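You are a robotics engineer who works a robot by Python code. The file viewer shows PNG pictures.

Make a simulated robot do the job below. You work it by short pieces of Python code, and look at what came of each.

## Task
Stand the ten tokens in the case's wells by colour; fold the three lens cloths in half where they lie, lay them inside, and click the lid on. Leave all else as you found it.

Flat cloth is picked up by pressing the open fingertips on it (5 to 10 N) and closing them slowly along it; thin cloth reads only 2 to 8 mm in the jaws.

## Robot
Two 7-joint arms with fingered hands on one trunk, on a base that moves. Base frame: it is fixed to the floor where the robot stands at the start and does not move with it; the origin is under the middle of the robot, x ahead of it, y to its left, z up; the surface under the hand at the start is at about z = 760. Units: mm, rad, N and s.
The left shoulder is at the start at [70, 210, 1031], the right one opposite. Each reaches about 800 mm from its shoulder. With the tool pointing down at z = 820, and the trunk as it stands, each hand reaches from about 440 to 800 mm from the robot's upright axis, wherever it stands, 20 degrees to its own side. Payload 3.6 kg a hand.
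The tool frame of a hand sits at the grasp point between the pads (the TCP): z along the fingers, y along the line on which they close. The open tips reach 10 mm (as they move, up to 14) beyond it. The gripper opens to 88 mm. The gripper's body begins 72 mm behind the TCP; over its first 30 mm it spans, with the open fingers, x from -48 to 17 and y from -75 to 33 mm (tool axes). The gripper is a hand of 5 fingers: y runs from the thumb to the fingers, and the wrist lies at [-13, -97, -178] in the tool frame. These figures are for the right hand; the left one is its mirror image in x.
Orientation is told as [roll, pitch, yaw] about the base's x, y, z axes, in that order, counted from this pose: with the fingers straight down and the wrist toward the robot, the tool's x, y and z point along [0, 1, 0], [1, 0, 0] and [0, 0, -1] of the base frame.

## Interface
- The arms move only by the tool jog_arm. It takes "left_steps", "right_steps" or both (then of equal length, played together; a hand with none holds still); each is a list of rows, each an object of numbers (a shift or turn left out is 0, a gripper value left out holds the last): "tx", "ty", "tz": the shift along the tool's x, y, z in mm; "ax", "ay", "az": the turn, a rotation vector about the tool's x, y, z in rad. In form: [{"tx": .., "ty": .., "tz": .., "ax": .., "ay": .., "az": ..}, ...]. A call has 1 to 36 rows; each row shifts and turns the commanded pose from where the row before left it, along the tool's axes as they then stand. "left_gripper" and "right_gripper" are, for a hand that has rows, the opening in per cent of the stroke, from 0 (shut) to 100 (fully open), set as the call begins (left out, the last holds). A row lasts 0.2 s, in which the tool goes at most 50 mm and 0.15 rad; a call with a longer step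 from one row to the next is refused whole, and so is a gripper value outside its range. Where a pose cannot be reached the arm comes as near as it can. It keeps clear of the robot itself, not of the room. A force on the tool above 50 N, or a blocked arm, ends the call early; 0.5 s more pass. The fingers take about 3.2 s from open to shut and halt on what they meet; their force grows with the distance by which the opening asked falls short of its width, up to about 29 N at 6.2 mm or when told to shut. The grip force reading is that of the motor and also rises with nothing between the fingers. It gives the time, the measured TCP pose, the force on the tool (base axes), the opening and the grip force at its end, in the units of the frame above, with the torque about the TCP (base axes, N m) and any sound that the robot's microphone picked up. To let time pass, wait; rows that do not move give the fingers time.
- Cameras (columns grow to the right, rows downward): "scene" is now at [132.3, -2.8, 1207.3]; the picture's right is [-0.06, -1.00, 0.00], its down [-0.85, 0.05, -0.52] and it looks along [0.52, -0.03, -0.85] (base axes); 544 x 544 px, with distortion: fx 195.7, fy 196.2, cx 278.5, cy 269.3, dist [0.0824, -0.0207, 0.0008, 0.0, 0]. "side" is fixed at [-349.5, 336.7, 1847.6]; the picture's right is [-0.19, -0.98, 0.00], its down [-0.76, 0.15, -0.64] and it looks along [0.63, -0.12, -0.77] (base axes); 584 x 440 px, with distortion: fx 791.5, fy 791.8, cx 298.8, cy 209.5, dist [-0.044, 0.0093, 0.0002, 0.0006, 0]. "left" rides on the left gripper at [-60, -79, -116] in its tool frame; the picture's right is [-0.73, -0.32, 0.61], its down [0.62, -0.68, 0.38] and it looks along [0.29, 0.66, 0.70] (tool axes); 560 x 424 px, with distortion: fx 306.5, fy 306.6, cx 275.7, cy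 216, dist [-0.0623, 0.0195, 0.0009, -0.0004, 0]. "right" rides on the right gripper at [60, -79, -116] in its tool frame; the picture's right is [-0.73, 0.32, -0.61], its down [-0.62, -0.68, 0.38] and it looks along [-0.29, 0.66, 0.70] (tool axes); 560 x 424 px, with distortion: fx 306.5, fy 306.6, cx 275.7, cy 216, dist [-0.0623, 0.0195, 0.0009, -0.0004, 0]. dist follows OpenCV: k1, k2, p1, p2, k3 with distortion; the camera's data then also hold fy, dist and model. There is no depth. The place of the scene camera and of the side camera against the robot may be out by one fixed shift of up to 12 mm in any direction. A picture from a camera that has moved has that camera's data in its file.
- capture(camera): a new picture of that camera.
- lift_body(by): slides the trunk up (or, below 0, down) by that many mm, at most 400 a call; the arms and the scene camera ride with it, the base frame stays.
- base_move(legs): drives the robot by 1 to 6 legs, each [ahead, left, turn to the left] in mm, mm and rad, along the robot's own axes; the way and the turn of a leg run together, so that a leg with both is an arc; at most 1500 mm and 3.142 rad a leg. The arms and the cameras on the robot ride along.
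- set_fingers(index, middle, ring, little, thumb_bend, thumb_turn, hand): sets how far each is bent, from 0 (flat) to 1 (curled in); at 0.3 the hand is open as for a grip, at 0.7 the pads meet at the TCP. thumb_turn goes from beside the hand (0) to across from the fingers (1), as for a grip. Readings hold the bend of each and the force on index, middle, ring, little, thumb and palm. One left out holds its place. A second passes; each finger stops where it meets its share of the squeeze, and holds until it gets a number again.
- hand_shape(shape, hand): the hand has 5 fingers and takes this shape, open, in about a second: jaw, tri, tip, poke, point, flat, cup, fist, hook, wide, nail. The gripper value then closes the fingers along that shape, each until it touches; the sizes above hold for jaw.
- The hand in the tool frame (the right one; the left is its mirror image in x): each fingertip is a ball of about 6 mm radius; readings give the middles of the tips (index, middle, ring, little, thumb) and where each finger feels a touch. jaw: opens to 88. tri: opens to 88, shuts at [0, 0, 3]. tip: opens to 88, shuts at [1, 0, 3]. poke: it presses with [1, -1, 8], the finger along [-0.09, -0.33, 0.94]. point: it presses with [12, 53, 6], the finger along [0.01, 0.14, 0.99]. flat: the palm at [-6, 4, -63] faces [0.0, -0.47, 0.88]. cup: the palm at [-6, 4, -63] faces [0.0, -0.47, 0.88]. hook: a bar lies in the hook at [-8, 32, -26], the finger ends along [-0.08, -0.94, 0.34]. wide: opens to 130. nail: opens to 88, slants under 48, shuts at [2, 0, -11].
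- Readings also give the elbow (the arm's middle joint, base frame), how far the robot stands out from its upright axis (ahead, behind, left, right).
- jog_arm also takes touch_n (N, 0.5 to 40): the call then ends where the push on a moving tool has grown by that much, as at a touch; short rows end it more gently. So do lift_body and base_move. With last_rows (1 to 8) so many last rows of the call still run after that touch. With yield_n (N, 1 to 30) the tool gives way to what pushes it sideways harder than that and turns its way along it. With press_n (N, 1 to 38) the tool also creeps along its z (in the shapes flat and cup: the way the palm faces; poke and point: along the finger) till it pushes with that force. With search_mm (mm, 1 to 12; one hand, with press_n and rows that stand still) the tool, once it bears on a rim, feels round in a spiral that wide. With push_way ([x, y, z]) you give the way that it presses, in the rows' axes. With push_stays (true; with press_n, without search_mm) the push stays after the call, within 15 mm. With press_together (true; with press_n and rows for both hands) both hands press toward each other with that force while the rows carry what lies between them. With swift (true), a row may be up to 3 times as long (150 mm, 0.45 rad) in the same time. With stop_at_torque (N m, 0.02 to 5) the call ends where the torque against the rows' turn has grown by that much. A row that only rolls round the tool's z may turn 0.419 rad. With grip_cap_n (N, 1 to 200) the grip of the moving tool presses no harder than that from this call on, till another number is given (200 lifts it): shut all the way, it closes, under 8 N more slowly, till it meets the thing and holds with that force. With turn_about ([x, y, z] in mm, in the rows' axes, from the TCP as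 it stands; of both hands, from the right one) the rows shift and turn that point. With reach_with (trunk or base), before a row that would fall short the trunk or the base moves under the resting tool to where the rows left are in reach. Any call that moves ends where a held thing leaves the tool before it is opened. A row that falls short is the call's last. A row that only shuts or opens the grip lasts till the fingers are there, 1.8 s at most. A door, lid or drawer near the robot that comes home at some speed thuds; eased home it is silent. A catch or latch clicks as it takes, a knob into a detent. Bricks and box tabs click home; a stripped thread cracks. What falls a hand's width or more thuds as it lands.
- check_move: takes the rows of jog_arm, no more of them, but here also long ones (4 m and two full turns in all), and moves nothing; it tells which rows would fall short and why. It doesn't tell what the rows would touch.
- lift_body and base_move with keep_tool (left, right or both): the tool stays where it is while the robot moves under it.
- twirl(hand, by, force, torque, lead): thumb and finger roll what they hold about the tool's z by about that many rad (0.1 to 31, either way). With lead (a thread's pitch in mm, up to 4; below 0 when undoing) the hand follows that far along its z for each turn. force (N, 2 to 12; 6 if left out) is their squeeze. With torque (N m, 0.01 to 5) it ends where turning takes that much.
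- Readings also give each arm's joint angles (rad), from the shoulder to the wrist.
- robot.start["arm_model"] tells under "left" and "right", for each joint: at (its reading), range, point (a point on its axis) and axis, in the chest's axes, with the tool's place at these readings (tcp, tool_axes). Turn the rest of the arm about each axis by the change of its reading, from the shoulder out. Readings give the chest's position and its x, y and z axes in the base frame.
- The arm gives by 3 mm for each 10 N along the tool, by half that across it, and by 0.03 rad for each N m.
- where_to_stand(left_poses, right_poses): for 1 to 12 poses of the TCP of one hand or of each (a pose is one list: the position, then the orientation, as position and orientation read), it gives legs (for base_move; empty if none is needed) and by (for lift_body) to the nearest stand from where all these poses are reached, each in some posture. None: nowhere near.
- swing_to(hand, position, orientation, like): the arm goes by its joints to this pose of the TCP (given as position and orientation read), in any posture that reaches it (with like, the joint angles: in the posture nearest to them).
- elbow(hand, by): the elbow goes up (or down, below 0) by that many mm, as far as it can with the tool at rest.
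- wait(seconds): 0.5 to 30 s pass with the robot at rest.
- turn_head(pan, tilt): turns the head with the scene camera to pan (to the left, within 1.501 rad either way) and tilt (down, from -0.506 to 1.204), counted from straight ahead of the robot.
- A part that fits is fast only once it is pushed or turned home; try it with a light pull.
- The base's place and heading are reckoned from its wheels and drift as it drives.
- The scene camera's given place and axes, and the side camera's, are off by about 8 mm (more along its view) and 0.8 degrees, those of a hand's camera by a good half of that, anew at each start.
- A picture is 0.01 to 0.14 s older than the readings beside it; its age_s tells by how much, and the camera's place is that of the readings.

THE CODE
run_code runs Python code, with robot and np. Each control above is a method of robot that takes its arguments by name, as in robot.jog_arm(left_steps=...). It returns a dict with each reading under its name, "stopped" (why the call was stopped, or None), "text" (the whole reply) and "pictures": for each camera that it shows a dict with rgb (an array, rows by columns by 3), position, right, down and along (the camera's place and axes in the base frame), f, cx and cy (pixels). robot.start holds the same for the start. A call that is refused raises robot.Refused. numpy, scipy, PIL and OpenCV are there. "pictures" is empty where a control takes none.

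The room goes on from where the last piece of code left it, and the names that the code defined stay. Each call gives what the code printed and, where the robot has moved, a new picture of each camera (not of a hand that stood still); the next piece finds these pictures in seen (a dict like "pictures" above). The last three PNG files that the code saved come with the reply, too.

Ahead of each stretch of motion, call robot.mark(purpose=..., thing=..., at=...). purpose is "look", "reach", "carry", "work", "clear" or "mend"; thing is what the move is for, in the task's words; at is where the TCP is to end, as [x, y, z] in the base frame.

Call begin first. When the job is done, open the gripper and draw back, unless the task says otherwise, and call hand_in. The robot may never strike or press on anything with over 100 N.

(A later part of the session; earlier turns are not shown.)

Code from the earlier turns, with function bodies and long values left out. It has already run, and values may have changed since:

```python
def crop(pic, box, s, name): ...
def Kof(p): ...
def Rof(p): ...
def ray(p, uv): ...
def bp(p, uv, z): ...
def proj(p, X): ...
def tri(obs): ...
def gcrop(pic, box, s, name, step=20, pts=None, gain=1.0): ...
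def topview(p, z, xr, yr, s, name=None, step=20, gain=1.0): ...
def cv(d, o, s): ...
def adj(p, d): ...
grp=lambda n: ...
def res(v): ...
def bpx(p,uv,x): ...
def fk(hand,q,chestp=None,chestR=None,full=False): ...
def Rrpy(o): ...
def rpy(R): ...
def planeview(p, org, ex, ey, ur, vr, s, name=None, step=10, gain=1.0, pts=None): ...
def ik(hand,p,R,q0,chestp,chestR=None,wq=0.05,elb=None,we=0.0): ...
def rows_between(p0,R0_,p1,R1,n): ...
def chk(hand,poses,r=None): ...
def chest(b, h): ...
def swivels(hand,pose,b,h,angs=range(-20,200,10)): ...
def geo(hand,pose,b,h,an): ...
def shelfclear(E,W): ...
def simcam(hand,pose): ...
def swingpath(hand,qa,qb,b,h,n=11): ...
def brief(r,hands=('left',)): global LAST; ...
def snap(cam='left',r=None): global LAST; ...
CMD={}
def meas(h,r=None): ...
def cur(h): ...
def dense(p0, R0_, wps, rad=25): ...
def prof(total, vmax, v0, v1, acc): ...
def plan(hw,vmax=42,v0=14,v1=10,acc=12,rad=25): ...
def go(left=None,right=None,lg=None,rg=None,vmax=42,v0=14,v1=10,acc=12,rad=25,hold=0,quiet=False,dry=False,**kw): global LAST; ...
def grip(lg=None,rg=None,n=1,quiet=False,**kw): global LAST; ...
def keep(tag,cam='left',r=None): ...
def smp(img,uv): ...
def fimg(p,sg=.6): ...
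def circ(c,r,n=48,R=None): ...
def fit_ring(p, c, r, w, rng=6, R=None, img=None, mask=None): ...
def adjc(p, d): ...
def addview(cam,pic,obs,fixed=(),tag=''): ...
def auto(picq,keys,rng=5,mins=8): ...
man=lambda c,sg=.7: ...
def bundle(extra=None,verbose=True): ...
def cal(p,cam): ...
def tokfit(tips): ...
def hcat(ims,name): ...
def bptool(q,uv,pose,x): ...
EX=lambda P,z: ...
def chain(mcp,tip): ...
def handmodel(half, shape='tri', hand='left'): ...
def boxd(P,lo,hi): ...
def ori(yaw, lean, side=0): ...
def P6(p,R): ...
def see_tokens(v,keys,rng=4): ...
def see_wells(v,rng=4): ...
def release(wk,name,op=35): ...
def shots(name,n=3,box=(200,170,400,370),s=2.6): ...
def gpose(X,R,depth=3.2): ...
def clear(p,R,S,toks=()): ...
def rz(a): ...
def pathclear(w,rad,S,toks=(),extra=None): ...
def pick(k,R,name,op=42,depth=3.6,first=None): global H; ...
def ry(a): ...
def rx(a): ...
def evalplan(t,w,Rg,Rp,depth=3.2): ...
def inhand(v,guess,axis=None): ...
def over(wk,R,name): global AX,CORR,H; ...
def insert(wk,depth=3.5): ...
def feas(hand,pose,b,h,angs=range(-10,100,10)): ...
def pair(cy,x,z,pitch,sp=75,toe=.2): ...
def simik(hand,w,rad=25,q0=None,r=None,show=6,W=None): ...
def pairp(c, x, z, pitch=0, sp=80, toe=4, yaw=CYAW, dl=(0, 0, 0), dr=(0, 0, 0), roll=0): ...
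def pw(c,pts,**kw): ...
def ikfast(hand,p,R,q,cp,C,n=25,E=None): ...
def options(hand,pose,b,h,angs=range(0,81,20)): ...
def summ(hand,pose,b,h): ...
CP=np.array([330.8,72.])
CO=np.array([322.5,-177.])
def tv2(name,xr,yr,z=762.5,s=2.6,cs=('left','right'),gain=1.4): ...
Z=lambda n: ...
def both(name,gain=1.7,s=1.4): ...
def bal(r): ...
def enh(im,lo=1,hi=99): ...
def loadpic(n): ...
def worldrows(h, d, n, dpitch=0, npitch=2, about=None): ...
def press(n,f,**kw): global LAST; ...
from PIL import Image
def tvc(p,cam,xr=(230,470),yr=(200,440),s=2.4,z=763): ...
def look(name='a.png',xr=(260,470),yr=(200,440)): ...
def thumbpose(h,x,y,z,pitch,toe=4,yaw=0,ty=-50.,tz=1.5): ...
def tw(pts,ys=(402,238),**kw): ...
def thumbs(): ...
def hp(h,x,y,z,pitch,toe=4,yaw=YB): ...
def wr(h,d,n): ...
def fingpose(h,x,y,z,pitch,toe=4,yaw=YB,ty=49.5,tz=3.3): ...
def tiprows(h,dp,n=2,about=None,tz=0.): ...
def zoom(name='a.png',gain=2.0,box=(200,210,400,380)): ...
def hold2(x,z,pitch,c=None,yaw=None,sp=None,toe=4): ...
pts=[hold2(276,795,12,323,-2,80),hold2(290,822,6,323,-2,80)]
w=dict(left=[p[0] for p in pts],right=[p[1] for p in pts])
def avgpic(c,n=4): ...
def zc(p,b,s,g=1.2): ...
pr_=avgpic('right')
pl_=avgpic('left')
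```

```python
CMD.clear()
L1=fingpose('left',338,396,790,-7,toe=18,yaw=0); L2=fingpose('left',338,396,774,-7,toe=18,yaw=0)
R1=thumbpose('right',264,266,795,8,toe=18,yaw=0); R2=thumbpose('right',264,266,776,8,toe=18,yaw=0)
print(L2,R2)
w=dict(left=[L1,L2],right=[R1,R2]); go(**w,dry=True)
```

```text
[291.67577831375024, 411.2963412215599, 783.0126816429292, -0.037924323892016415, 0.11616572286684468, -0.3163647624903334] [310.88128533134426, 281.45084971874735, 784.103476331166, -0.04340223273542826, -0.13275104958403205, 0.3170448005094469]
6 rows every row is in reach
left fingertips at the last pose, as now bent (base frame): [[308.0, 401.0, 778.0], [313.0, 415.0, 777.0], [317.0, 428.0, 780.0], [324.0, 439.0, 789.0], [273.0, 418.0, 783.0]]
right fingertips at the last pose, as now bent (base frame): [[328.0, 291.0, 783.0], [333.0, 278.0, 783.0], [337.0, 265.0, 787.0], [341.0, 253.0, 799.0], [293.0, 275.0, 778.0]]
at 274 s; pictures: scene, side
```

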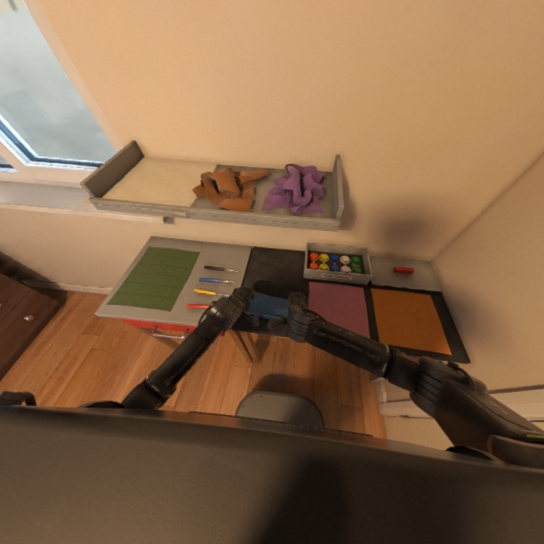

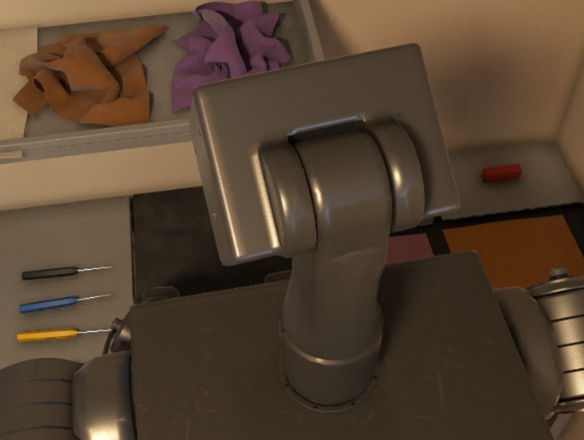

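```python
robot.mark(purpose='work',thing='blue lens cloth',at=[311,281,777])
r=go(**w,lg=100,rg=100,vmax=12,v0=8,v1=3,acc=4,rad=10,hold=1)
B0={h:(np.array(r[h+'_contact_force']),np.array(r[h+'_wrist_torque'])) for h in ('left','right')}
T=thumbs()
ps=look(name='c.png',xr=(220,420))
```

```text
t 276.6 stopped=None
 left p [292.2, 412.1, 782.6] o [-0.04, 0.115, -0.314] F [0.4, 1.2, 0.3] T [-0.17, 0.05, -0.06] w 86.4 gf 0.1 ff [0.0, 0.1, 0.0, 0.0, 0.0, 0.0]
   q [0.08, 0.454, -0.548, 1.698, 0.325, -1.002, 0.281] elb [-29.0, 595.0, 1010.0]
 right p [311.3, 280.6, 783.9] o [-0.042, -0.127, 0.312] F [0.7, -0.3, 1.0] T [-0.02, 0.17, 0.04] w 79.9 gf 0.0 ff [0.0, 0.0, 0.0, 0.0, 0.1, 0.0]
   q [0.532, 0.318, -1.368, 1.51, -0.145, -0.977, 1.182] elb [81.0, -16.0, 1034.0]
  left joints allow a turn about the tool's z of: [2.269, -1.047] | right joints allow a turn about the tool's z of: [0.873, -1.222]
left TCP [292.2 412.1 782.6] thumb [245.2 427.9 786.7] index [336.8 392.1 775.8] middle [341.4 406.4 772. ]
right TCP [311.3 280.6 783.9] thumb [264.5 265.8 777. ] index [356.1 299.8 787.7] middle [361.7 287.2 787.2]
at 277 s; pictures: scene, right, left, side, c.png, b.png
```

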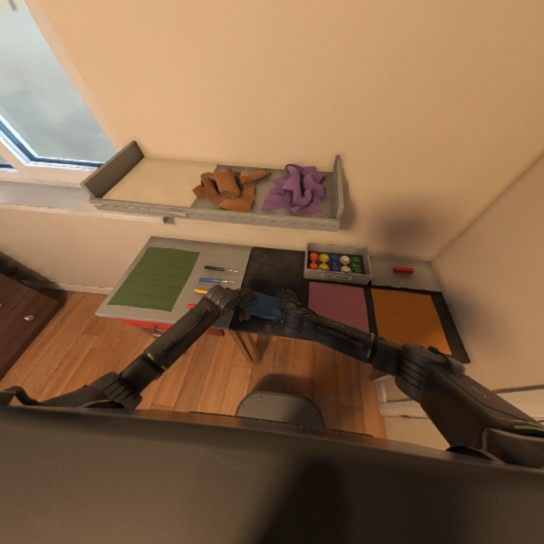

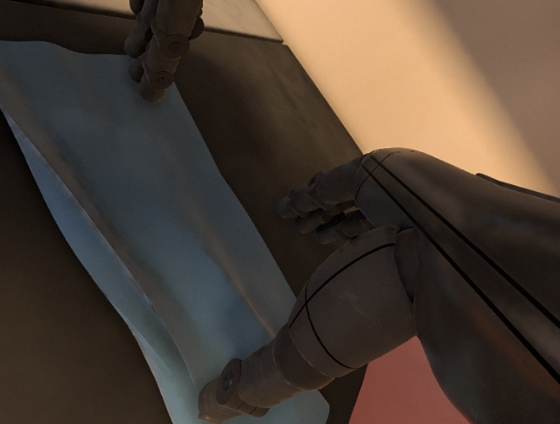

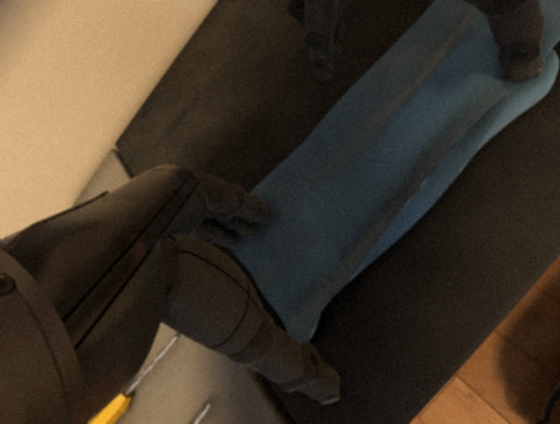

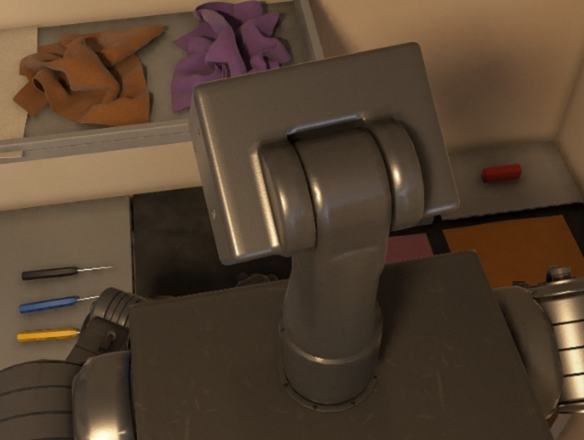

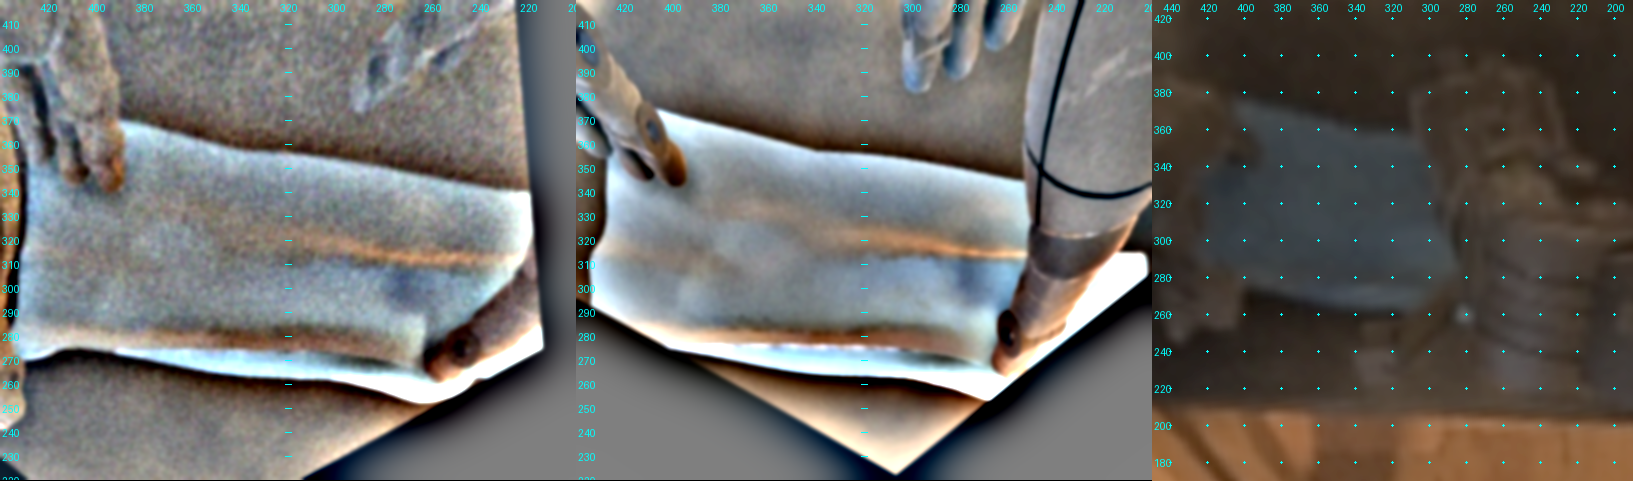

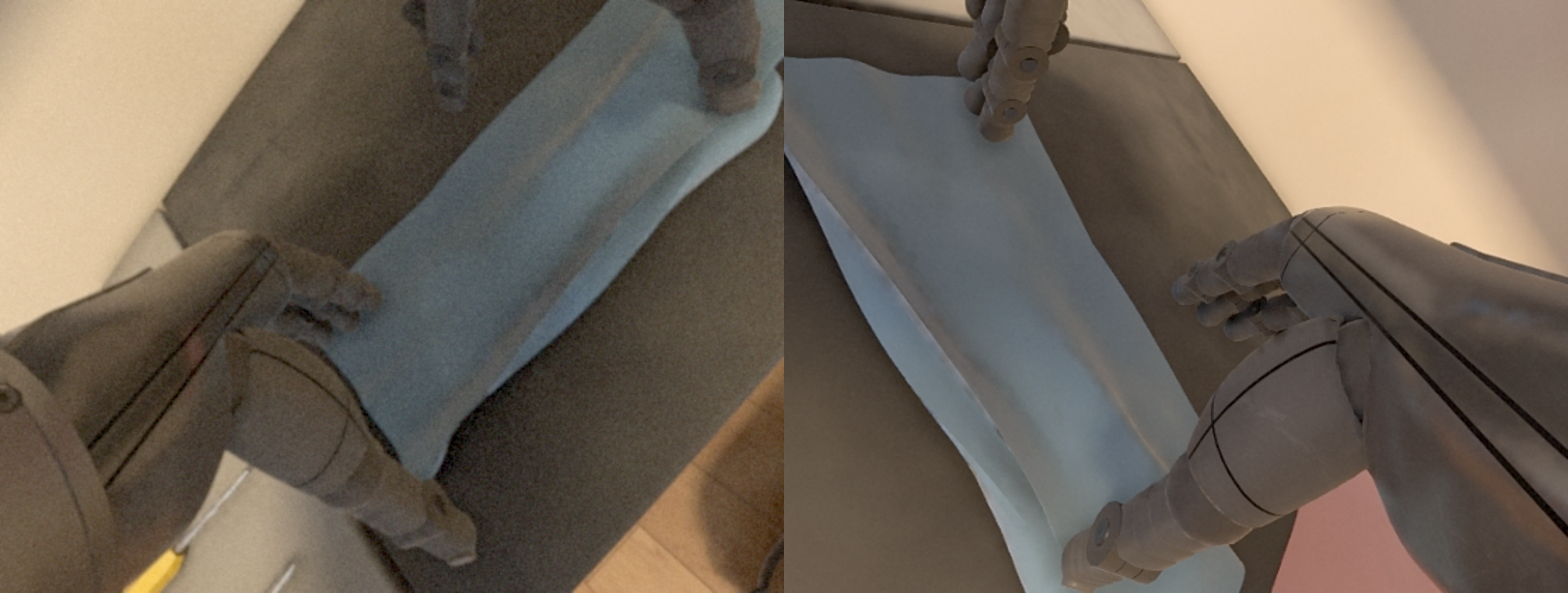

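```python
l=wr('left',(0,0,-4.5),3)+wr('left',(18,0,0),6)
rr=wr('right',(-5,0,-2),1)+wr('right',(0,0,-7),2)+wr('right',(-19,0,0),6)
o=press(3,2.5,l=l,r=rr)
T=thumbs()
ps=look(name='c.png',xr=(220,420))
```

```text
left z 776.3 pitch 0.108 F [-1.6 -0.2  4. ] T [-0.05 -0.18 -0.07] w 86.0 gf 0.1 tips [ 49.1   1.4  49.8   2.6  50.3  -0.2 -49.7   1.6] [0.1, 0.0, 0.1, 0.0, 0.0, 0.0]
right z 773.5 pitch -0.127 F [0.4 0.  0.2] T [ 0.03 -0.01  0.01] w 79.9 gf 0.1 tips [ 48.6   2.2  50.    3.4  50.8   0.7 -49.6   0.6] [0.0, 0.0, 0.1, 0.1, 0.5, 0.0]
left TCP [309.2 411.4 776.3] thumb [262.2 427.2 780. ] index [353.9 391.4 769.8] middle [358.7 404.5 768. ]
right TCP [287.3 280.7 773.5] thumb [240.5 265.9 766.6] index [332.1 299.9 777.3] middle [337.7 287.3 776.8]
at 281 s; pictures: scene, right, left, side, c.png, b.png
```

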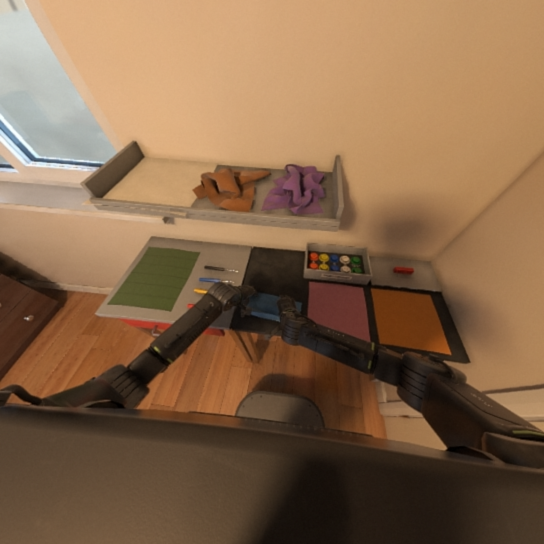

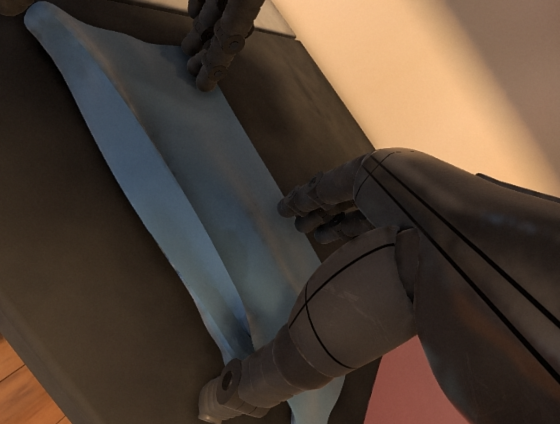

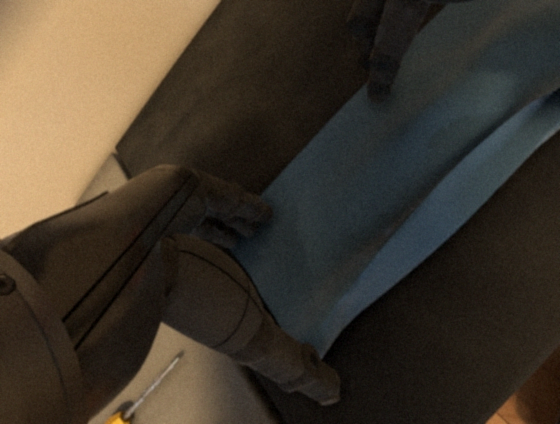

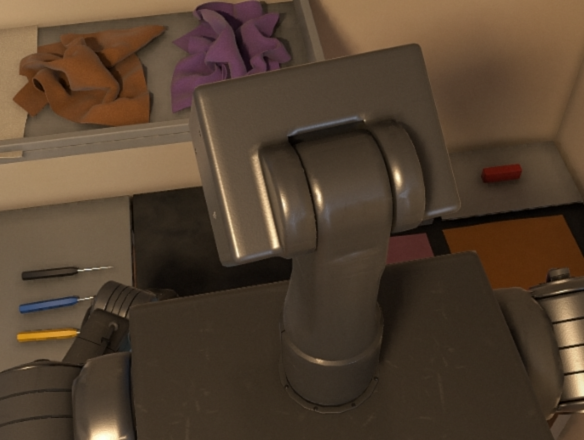

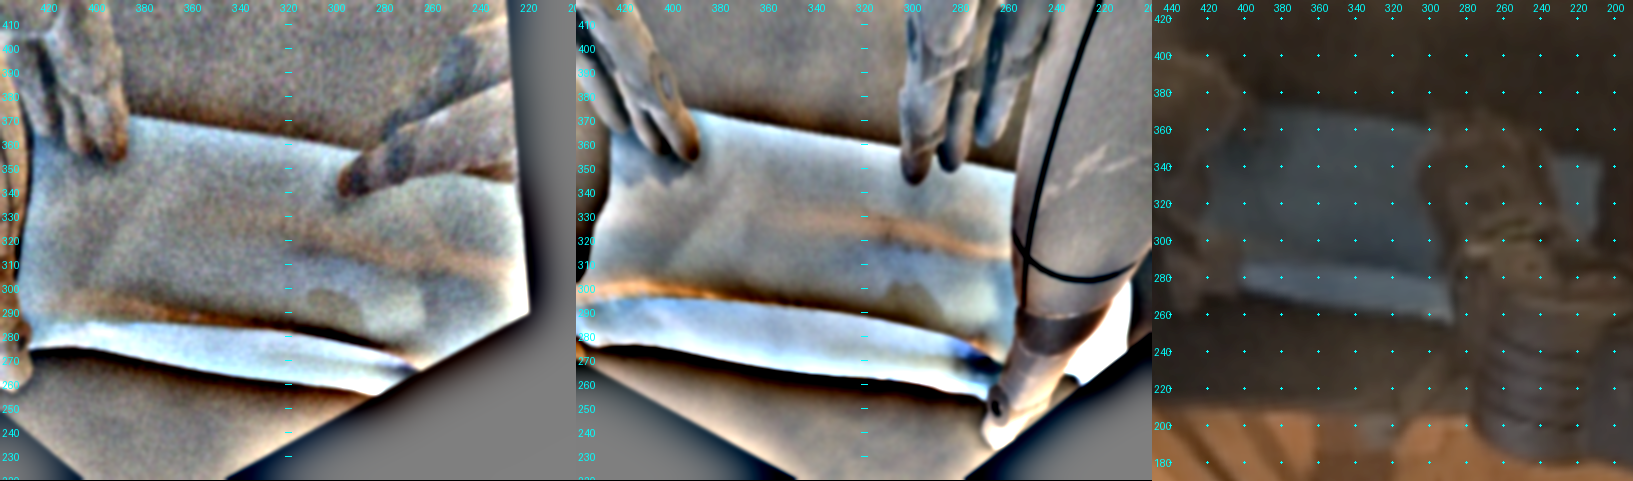

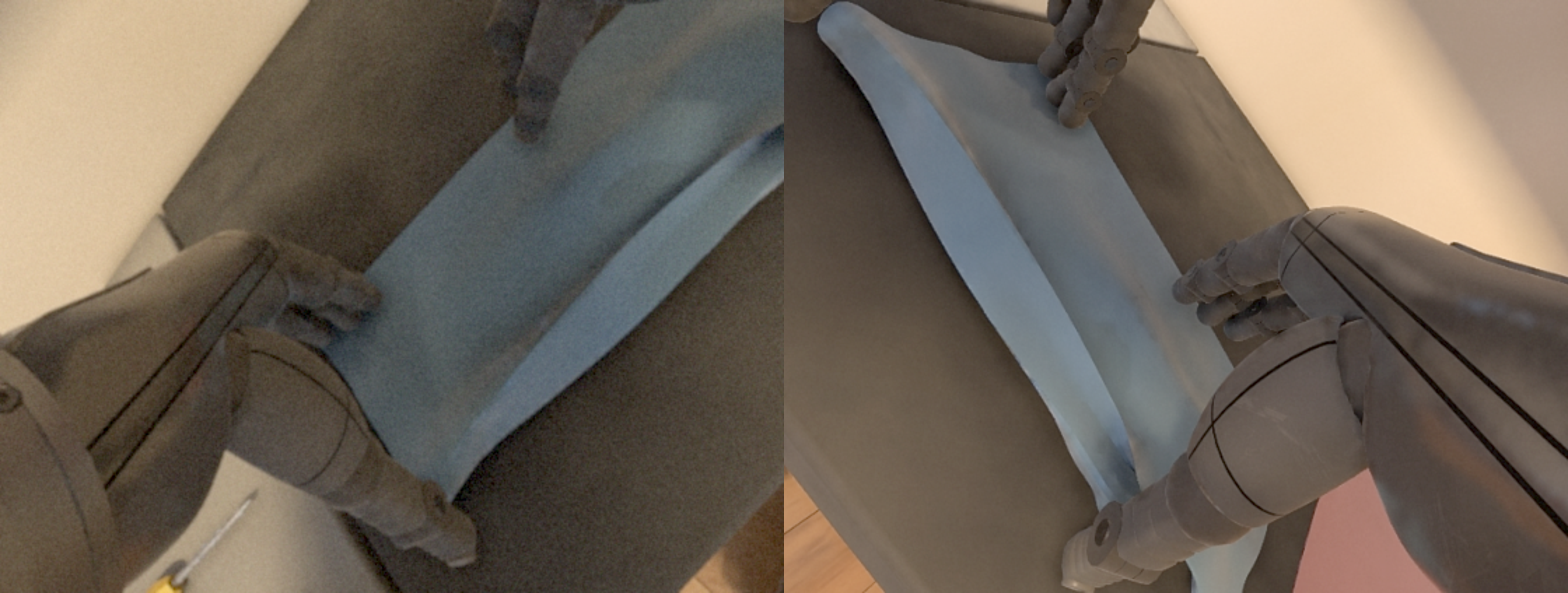

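```python
CMD.clear(); dy=162.5
c=CP+np.array([0,dy])
w0=pw(c,[(33,815,1.3)],yaw=-2.2)
first=dict(left=[hp('left',305,410,805,-3,toe=14,yaw=0)],right=[hp('right',290,278,810,6,toe=14,yaw=0)])
wgo={h:first[h]+w0[h] for h in first}
wall={h:wgo[h]+pw(c,[(33,769,1.3),(35,850,6),(75,892,12),(-45,776,15)],yaw=-2.2)[h] for h in first}
for h in wall:
    print(h); o=simik(h,wall[h],show=8)
go(**wgo,dry=True)
```

```text
left
    [309.2 411.4 776.3] [ 0.13  0.43 -0.56  1.61  0.34 -0.97  0.25] [ -15.3  586.6 1010.6] err 0.0
    [307.5 407.9 799. ] [ 0.08  0.42 -0.53  1.73  0.24 -1.02  0.34] [ -27.9  585.1 1007.6] err 0.0
    [348.3 342.2 812. ] [ 0.18  0.2  -0.57  1.6  -0.01 -1.06  0.48] [  2.5 519.1 996.2] err 0.0
    [366.8 313.2 789.4] [ 0.23  0.09 -0.59  1.42 -0.13 -0.97  0.56] [ 17.8 485.9 997.3] err 0.0
    [367.7 313.1 803. ] [ 0.22  0.1  -0.59  1.48 -0.15 -0.98  0.57] [ 13.3 489.  996. ] err 0.0
    [380.5 312.6 861.5] [ 0.23  0.12 -0.58  1.64 -0.16 -1.08  0.55] [ 17.5 494.3 997.7] err 0.0
    [392.  312.2 875.7] [ 0.23  0.12 -0.58  1.66 -0.21 -1.03  0.57] [ 16.8 495.2 997.6] err 0.0
    [288.9 316.2 776. ] [-0.11  0.15 -0.6   1.64 -0.56 -0.73  0.8 ] [-85.8 502.5 983.6] err 0.0
right
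    [287.3 280.7 773.5] [ 0.48  0.32 -1.37  1.54 -0.21 -0.99  1.21] [  65.6  -18.5 1025.8] err 0.0
    [290.8 276.1 802.2] [ 0.5   0.35 -1.34  1.64 -0.14 -1.1   1.19] [  70.8  -25.4 1030.7] err 0.0
    [339.5 190.7 813.5] [ 0.55  0.5  -1.23  1.65  0.05 -1.08  1.17] [  78.9  -69.8 1053.5] err 0.0
    [360.7 153.3 789.4] [ 0.55  0.52 -1.2   1.52  0.09 -0.98  1.17] [  79.5  -75.2 1056.8] err 0.0
    [361.5 153.3 803. ] [ 0.55  0.54 -1.2   1.57  0.06 -1.01  1.19] [  77.3  -80.8 1058.4] err 0.0
    [374.4 152.8 861.5] [ 0.59  0.59 -1.17  1.73  0.06 -1.11  1.18] [  83.2  -95.7 1071.9] err 0.0
    [385.8 152.3 875.7] [ 0.59  0.59 -1.16  1.75 -0.03 -1.1   1.21] [  82.4  -97.  1072.1] err 0.0
    [282.8 156.3 776. ] [ 0.3   0.59 -1.25  1.71 -0.48 -1.02  1.51] [  10.7  -95.3 1033.6] err 0.0
7 rows every row is in reach
left fingertips at the last pose, as now bent (base frame): [[416.0, 303.0, 811.0], [418.0, 317.0, 810.0], [420.0, 331.0, 813.0], [420.0, 345.0, 829.0], [318.0, 319.0, 811.0]]
right fingertips at the last pose, as now bent (base frame): [[410.0, 160.0, 814.0], [412.0, 146.0, 813.0], [413.0, 132.0, 815.0], [409.0, 119.0, 832.0], [312.0, 153.0, 812.0]]
at 282 s; pictures: scene, right, side
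```

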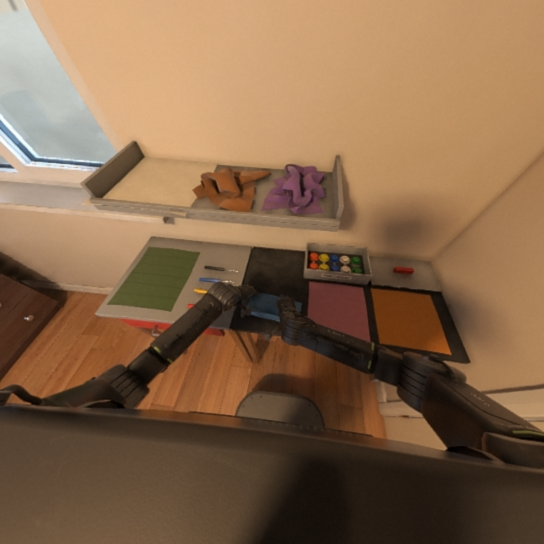

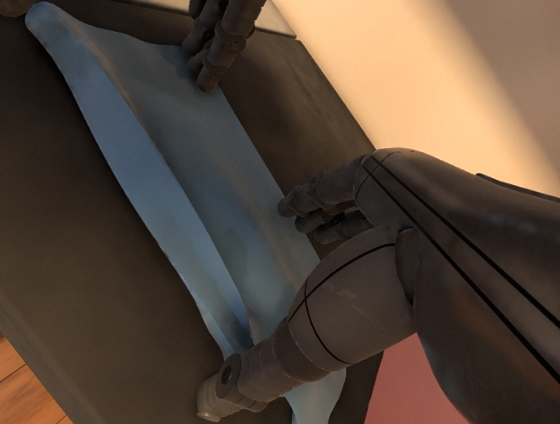

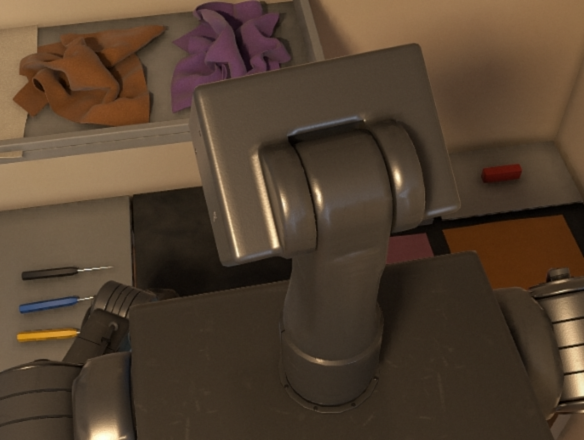

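```python
def report(c,b,h,pts,toeL=4,toeR=4,sp=80,yaw=-2.2,angs=range(0,61,10)):
    for (x,z,pi) in pts:
        l,_=pairp(c,x,z,pi,sp=sp,toe=toeL,yaw=yaw); _,r_=pairp(c,x,z,pi,sp=sp,toe=toeR,yaw=yaw)
        s=''
        for hnd,pose in (('left',l),('right',r_)):
            o=options(hnd,pose,b,h,angs)
            s+=' | '+hnd[0]+': '+' '.join('%d:(y%.0f z%.0f q1 %.2f q6 %.2f)'%(a,E[1],E[2],q[1],q[5]) for a,q,E in o if (hnd=='right' and a<=40) or (hnd=='left' and a in(0,20,40)))
        print((x,z,pi),s)
pts=[(33,769,1.3),(75,892,12),(-45,776,15)]
print('pink'); report(CP,(-143,105,0),260,pts)
print('orange'); report(CO,(-185,55,-0.25),260,pts,toeL=15,toeR=0)
```

```text
pink
(33, 769, 1.3)  | l: 0:(y284 z993 q1 -0.06 q6 -0.87) 20:(y333 z1000 q1 0.12 q6 -0.91) 40:(y371 z1021 q1 0.27 q6 -0.93) | r: 0:(y-95 z987 q1 -0.02 q6 -0.88) 10:(y-124 z989 q1 0.09 q6 -0.90) 20:(y-152 z994 q1 0.19 q6 -0.91) 30:(y-177 z1003 q1 0.29 q6 -0.92) 40:(y-198 z1016 q1 0.37 q6 -0.93)
(75, 892, 12)  | l: 0:(y281 z996 q1 -0.07 q6 -1.02) 20:(y342 z1006 q1 0.15 q6 -1.08) 40:(y390 z1035 q1 0.33 q6 -1.11) | r: 0:(y-92 z989 q1 -0.02 q6 -1.03) 10:(y-128 z992 q1 0.10 q6 -1.06) 20:(y-161 z1000 q1 0.22 q6 -1.08) 30:(y-191 z1012 q1 0.33 q6 -1.09) 40:(y-217 z1030 q1 0.43 q6 -1.10)
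(-45, 776, 15)  | l: 0:(y328 z984 q1 0.09 q6 -0.69) 20:(y380 z991 q1 0.29 q6 -0.83) 40:(y417 z1011 q1 0.43 q6 -0.97) | r: 0:(y-128 z987 q1 0.10 q6 -0.64) 10:(y-160 z989 q1 0.22 q6 -0.71) 20:(y-190 z994 q1 0.33 q6 -0.78) 30:(y-215 z1002 q1 0.43 q6 -0.85) 40:(y-236 z1013 q1 0.51 q6 -0.92)
orange
(33, 769, 1.3)  | l: 0:(y130 z1029 q1 -0.21 q6 -0.80) 20:(y155 z1034 q1 -0.08 q6 -0.84) 40:(y171 z1049 q1 0.01 q6 -0.86) | r: 0:(y-202 z1019 q1 -0.01 q6 -0.76) 10:(y-223 z1021 q1 0.08 q6 -0.74) 20:(y-243 z1025 q1 0.16 q6 -0.72) 30:(y-263 z1032 q1 0.23 q6 -0.69) 40:(y-281 z1041 q1 0.30 q6 -0.66)
(75, 892, 12)  | l: 0:(y134 z1027 q1 -0.20 q6 -0.99) 20:(y172 z1035 q1 -0.02 q6 -1.06) 40:(y199 z1059 q1 0.11 q6 -1.10) | r: 0:(y-202 z1021 q1 -0.01 q6 -0.92) 10:(y-230 z1023 q1 0.10 q6 -0.90) 20:(y-258 z1029 q1 0.20 q6 -0.87) 30:(y-284 z1040 q1 0.30 q6 -0.84) 40:(y-309 z1054 q1 0.39 q6 -0.80)
(-45, 776, 15)  | l: 0:(y178 z992 q1 -0.10 q6 -0.83) 20:(y203 z999 q1 0.04 q6 -0.97) 40:(y215 z1018 q1 0.13 q6 -1.07) | r: 0:(y-177 z984 q1 0.00 q6 -0.60) 10:(y-207 z986 q1 0.12 q6 -0.56) 20:(y-238 z991 q1 0.23 q6 -0.53) 30:(y-268 z999 q1 0.34 q6 -0.50) 40:(y-296 z1011 q1 0.44 q6 -0.48)
at 282 s; pictures: none, as the robot has not moved
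```

```python
robot.mark(purpose='reach',thing='pink lens cloth',at=[367,151,815])
r=go(**wgo,vmax=32,v0=10,v1=10,acc=8,rad=20)
pb=robot.capture(camera='scene')['pictures']['scene']
r=robot.elbow(hand='right',by=-58); brief(r,('right',))
r=robot.base_move(legs=[[0,-160,0]]); brief(r,('left','right')); CMD.clear(); print(r['robot x, y, heading'])
ps={c:robot.capture(camera=c)['pictures'][c] for c in ('left','right','scene')}
hcat([topview(cal(ps['scene'],'scene'),762.5,(190,480),(-310,460),2.0,None,20,1.4)],'a.png')
hcat([topview(cal(ps[c],c),762.5,(200,470),(-60,200),2.4,None,20,1.4) for c in ('left','right')],'b.png')
```

```text
t 285.2 stopped=None
 left p [367.3, 313.0, 812.3] o [0.009, -0.012, -0.11] F [0.6, 1.2, -0.1] T [-0.16, 0.08, -0.13] w 86.4 gf 0.1 ff [0.0, 0.0, 0.1, 0.1, 0.0, 0.1]
   q [0.297, 0.182, -0.705, 1.503, -0.063, -1.073, 0.653] elb [34.0, 511.0, 1004.0]
 right p [360.3, 153.2, 815.1] o [-0.007, -0.021, 0.031] F [-0.3, -0.1, 0.7] T [-0.03, 0.03, 0.0] w 85.7 gf 0.1 ff [0.0, 0.1, 0.1, 0.1, 0.1, 0.0]
   q [0.572, 0.548, -1.187, 1.614, 0.126, -1.058, 1.152] elb [82.0, -84.0, 1063.0]
  left joints allow a turn about the tool's z of: [2.094, -0.698] | right joints allow a turn about the tool's z of: [0.524, -0.873]
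t 286.3 stopped=None
 right p [361.2, 153.7, 815.1] o [-0.002, -0.024, 0.033] F [-0.3, 0.3, 0.6] T [-0.06, 0.01, -0.02] w 85.7 gf 0.1 ff [0.0, 0.0, 0.1, 0.1, 0.1, 0.0]
   q [0.257, 0.337, -0.684, 1.611, -0.007, -1.072, 0.726] elb [20.0, -31.0, 1009.0]
t 288.5 stopped=None
 left p [366.7, 153.0, 811.9] o [0.009, -0.012, -0.107] F [0.4, 0.8, 0.2] T [-0.11, 0.05, -0.09] w 86.4 gf 0.1 ff [0.1, 0.1, 0.1, 0.0, 0.1, 0.0]
   q [0.297, 0.183, -0.705, 1.503, -0.061, -1.073, 0.653] elb [33.0, 349.0, 1004.0]
 right p [361.1, -7.2, 815.1] o [-0.005, -0.026, 0.037] F [0.2, 0.0, 0.3] T [-0.03, 0.06, 0.01] w 85.7 gf 0.0 ff [0.0, 0.1, 0.0, 0.0, 0.1, 0.1]
   q [0.255, 0.337, -0.686, 1.613, -0.012, -1.072, 0.73] elb [20.0, -193.0, 1009.0]
[-147.0, 102.3, 0.001]
at 289 s; pictures: scene, right, left, side, a.png, b.png
```

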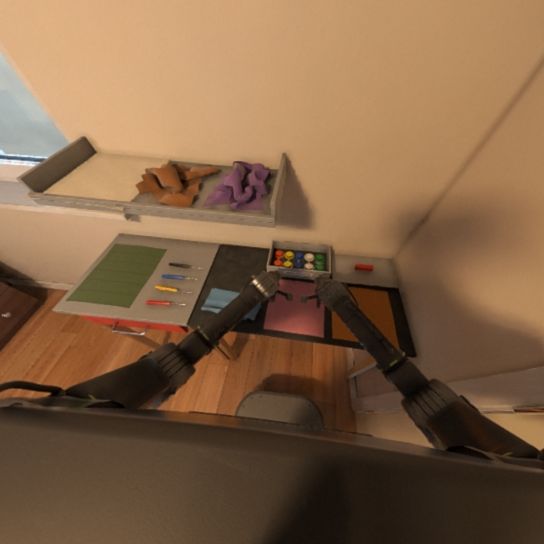

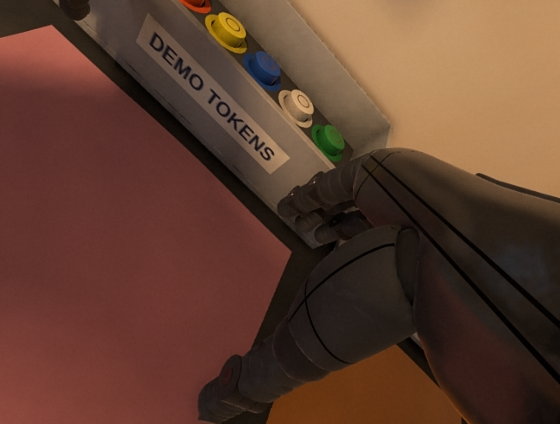

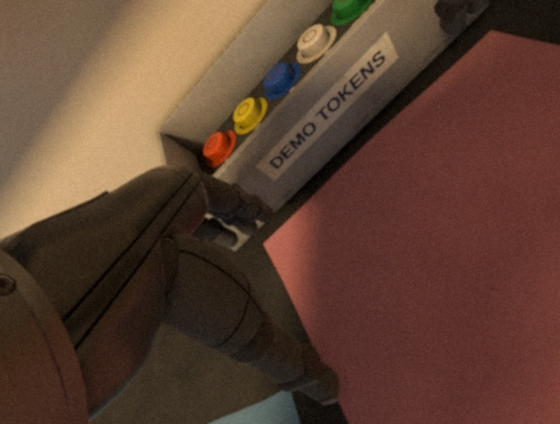

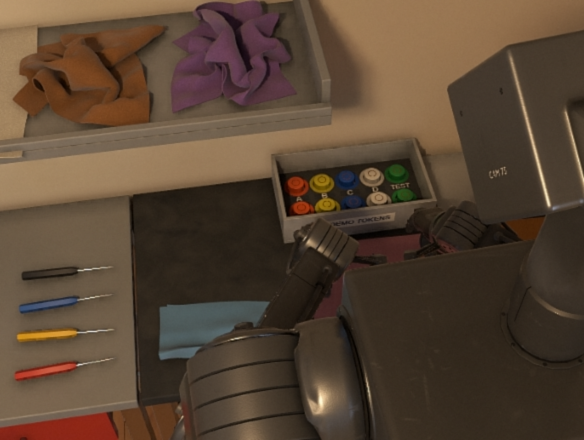

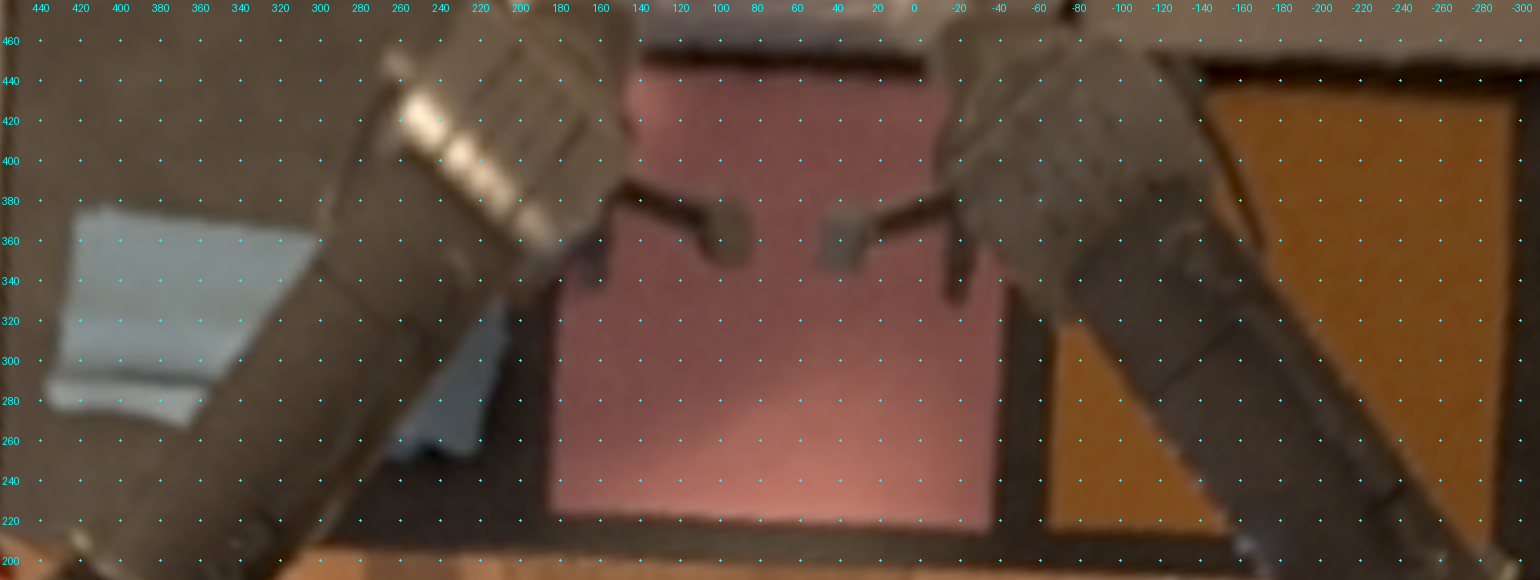

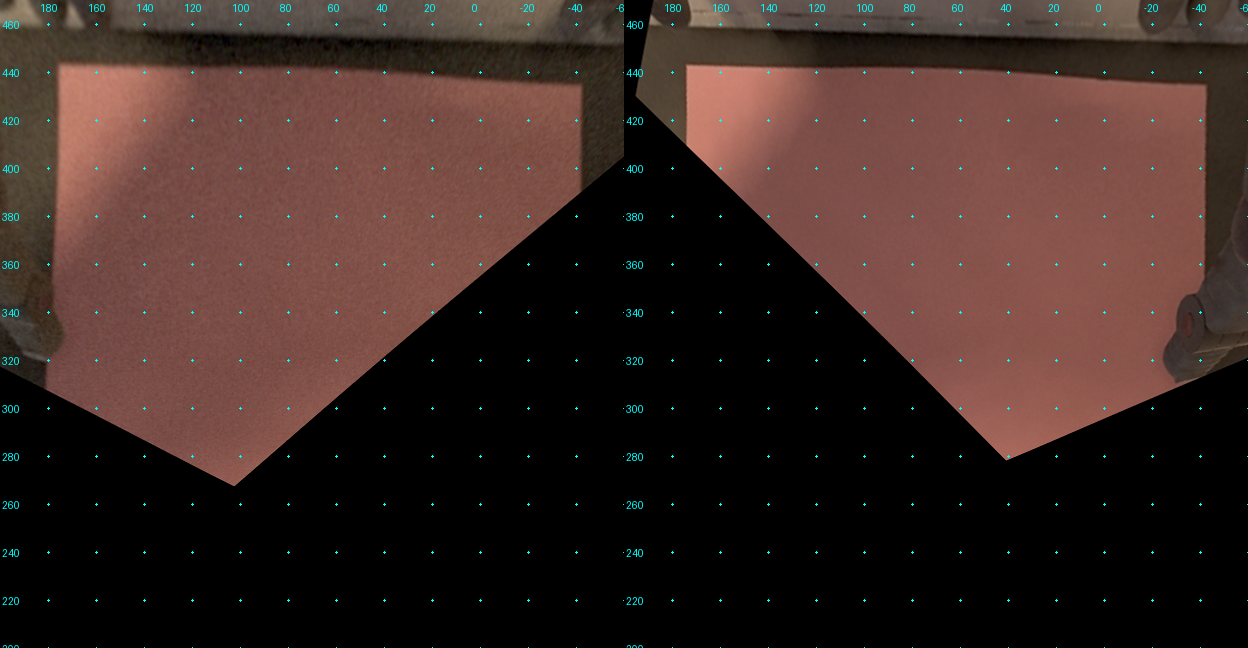

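```python
CP=np.array([330.,70.5]); YP=-2.2
def seat(c,yaw,toeL=4,toeR=4,x=33,sp=80,z=773,pit=1.45):
    return dict(left=[pairp(c,x,z,pit,sp=sp,toe=toeL,yaw=yaw)[0]],right=[pairp(c,x,z,pit,sp=sp,toe=toeR,yaw=yaw)[1]])
r=go(**seat(CP,YP),vmax=18,v0=12,v1=4,acc=6,quiet=True,grip_cap_n=20)
B0={h:(np.array(r[h+'_contact_force']),np.array(r[h+'_wrist_torque'])) for h in ('left','right')}
o=press(3,8,l=[dict(tz=1.6)]*3+Z(2),r=[dict(tz=1.6)]*3+Z(2))
T=thumbs()
robot.mark(purpose='work',thing='pink lens cloth',at=[366,150,769])
for h in ('left','right'):
    r=robot.set_fingers(hand=h,thumb_bend=0.58); LAST=r
o=bal(LAST); T=thumbs()
ps=look(name='c.png',xr=(240,460),yr=(-50,190))
```

```text
left z 768.4 pitch -0.03 F [-1.  -1.3  8.6] T [ 0.16 -0.02 -0.01] w 80.3 gf 0.0 tips [ 49.1   1.4  49.8   2.6  50.3  -0.2 -50.8   1.3] [0.0, 0.1, 0.0, 0.0, 0.3, 0.0]
right z 768.6 pitch -0.026 F [-0.1 -0.5  9.4] T [-0.05  0.17 -0.06] w 86.0 gf 0.1 tips [ 48.6   2.2  50.    3.4  50.8   0.7 -51.    0.6] [0.0, 0.0, 0.0, 0.0, 0.3, 0.0]
left TCP [365.9 148.2 768.4] thumb [315.5 153.8 765.6] index [414.2 137.6 768.5] middle [416.4 151.5 767.3]
right TCP [360.  -11.2 768.6] thumb [309.  -12.1 766.7] index [408.5  -5.2 767.7] middle [410.3 -18.9 766.5]
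left z 770.4 pitch -0.017 F [-3.4  0.8 11.4] T [ 0.06  0.46 -0.05] w 64.1 gf 0.0 tips [ 49.1   1.4  49.6   3.6  50.3  -0.2 -29.4   3.5] [0.1, 0.0, 0.0, 0.1, 0.1, 0.0]
right z 770.3 pitch -0.014 F [-8.2 -1.4 12.5] T [0.06 0.56 0.06] w 70.6 gf 0.1 tips [ 48.6   2.2  50.    3.4  50.8   0.7 -36.9   3.4] [0.0, 0.0, 0.1, 0.1, 0.1, 0.1]
left TCP [363.7 148.4 770.4] thumb [334.  146.6 766.4] index [411.9 137.8 769.8] middle [414.1 152.4 767.7]
right TCP [356.5 -10.1 770.3] thumb [319.6  -7.9 766.4] index [404.9  -3.9 768.8] middle [406.8 -17.5 767.6]
at 294 s; pictures: scene, right, left, side, c.png, b.png
```

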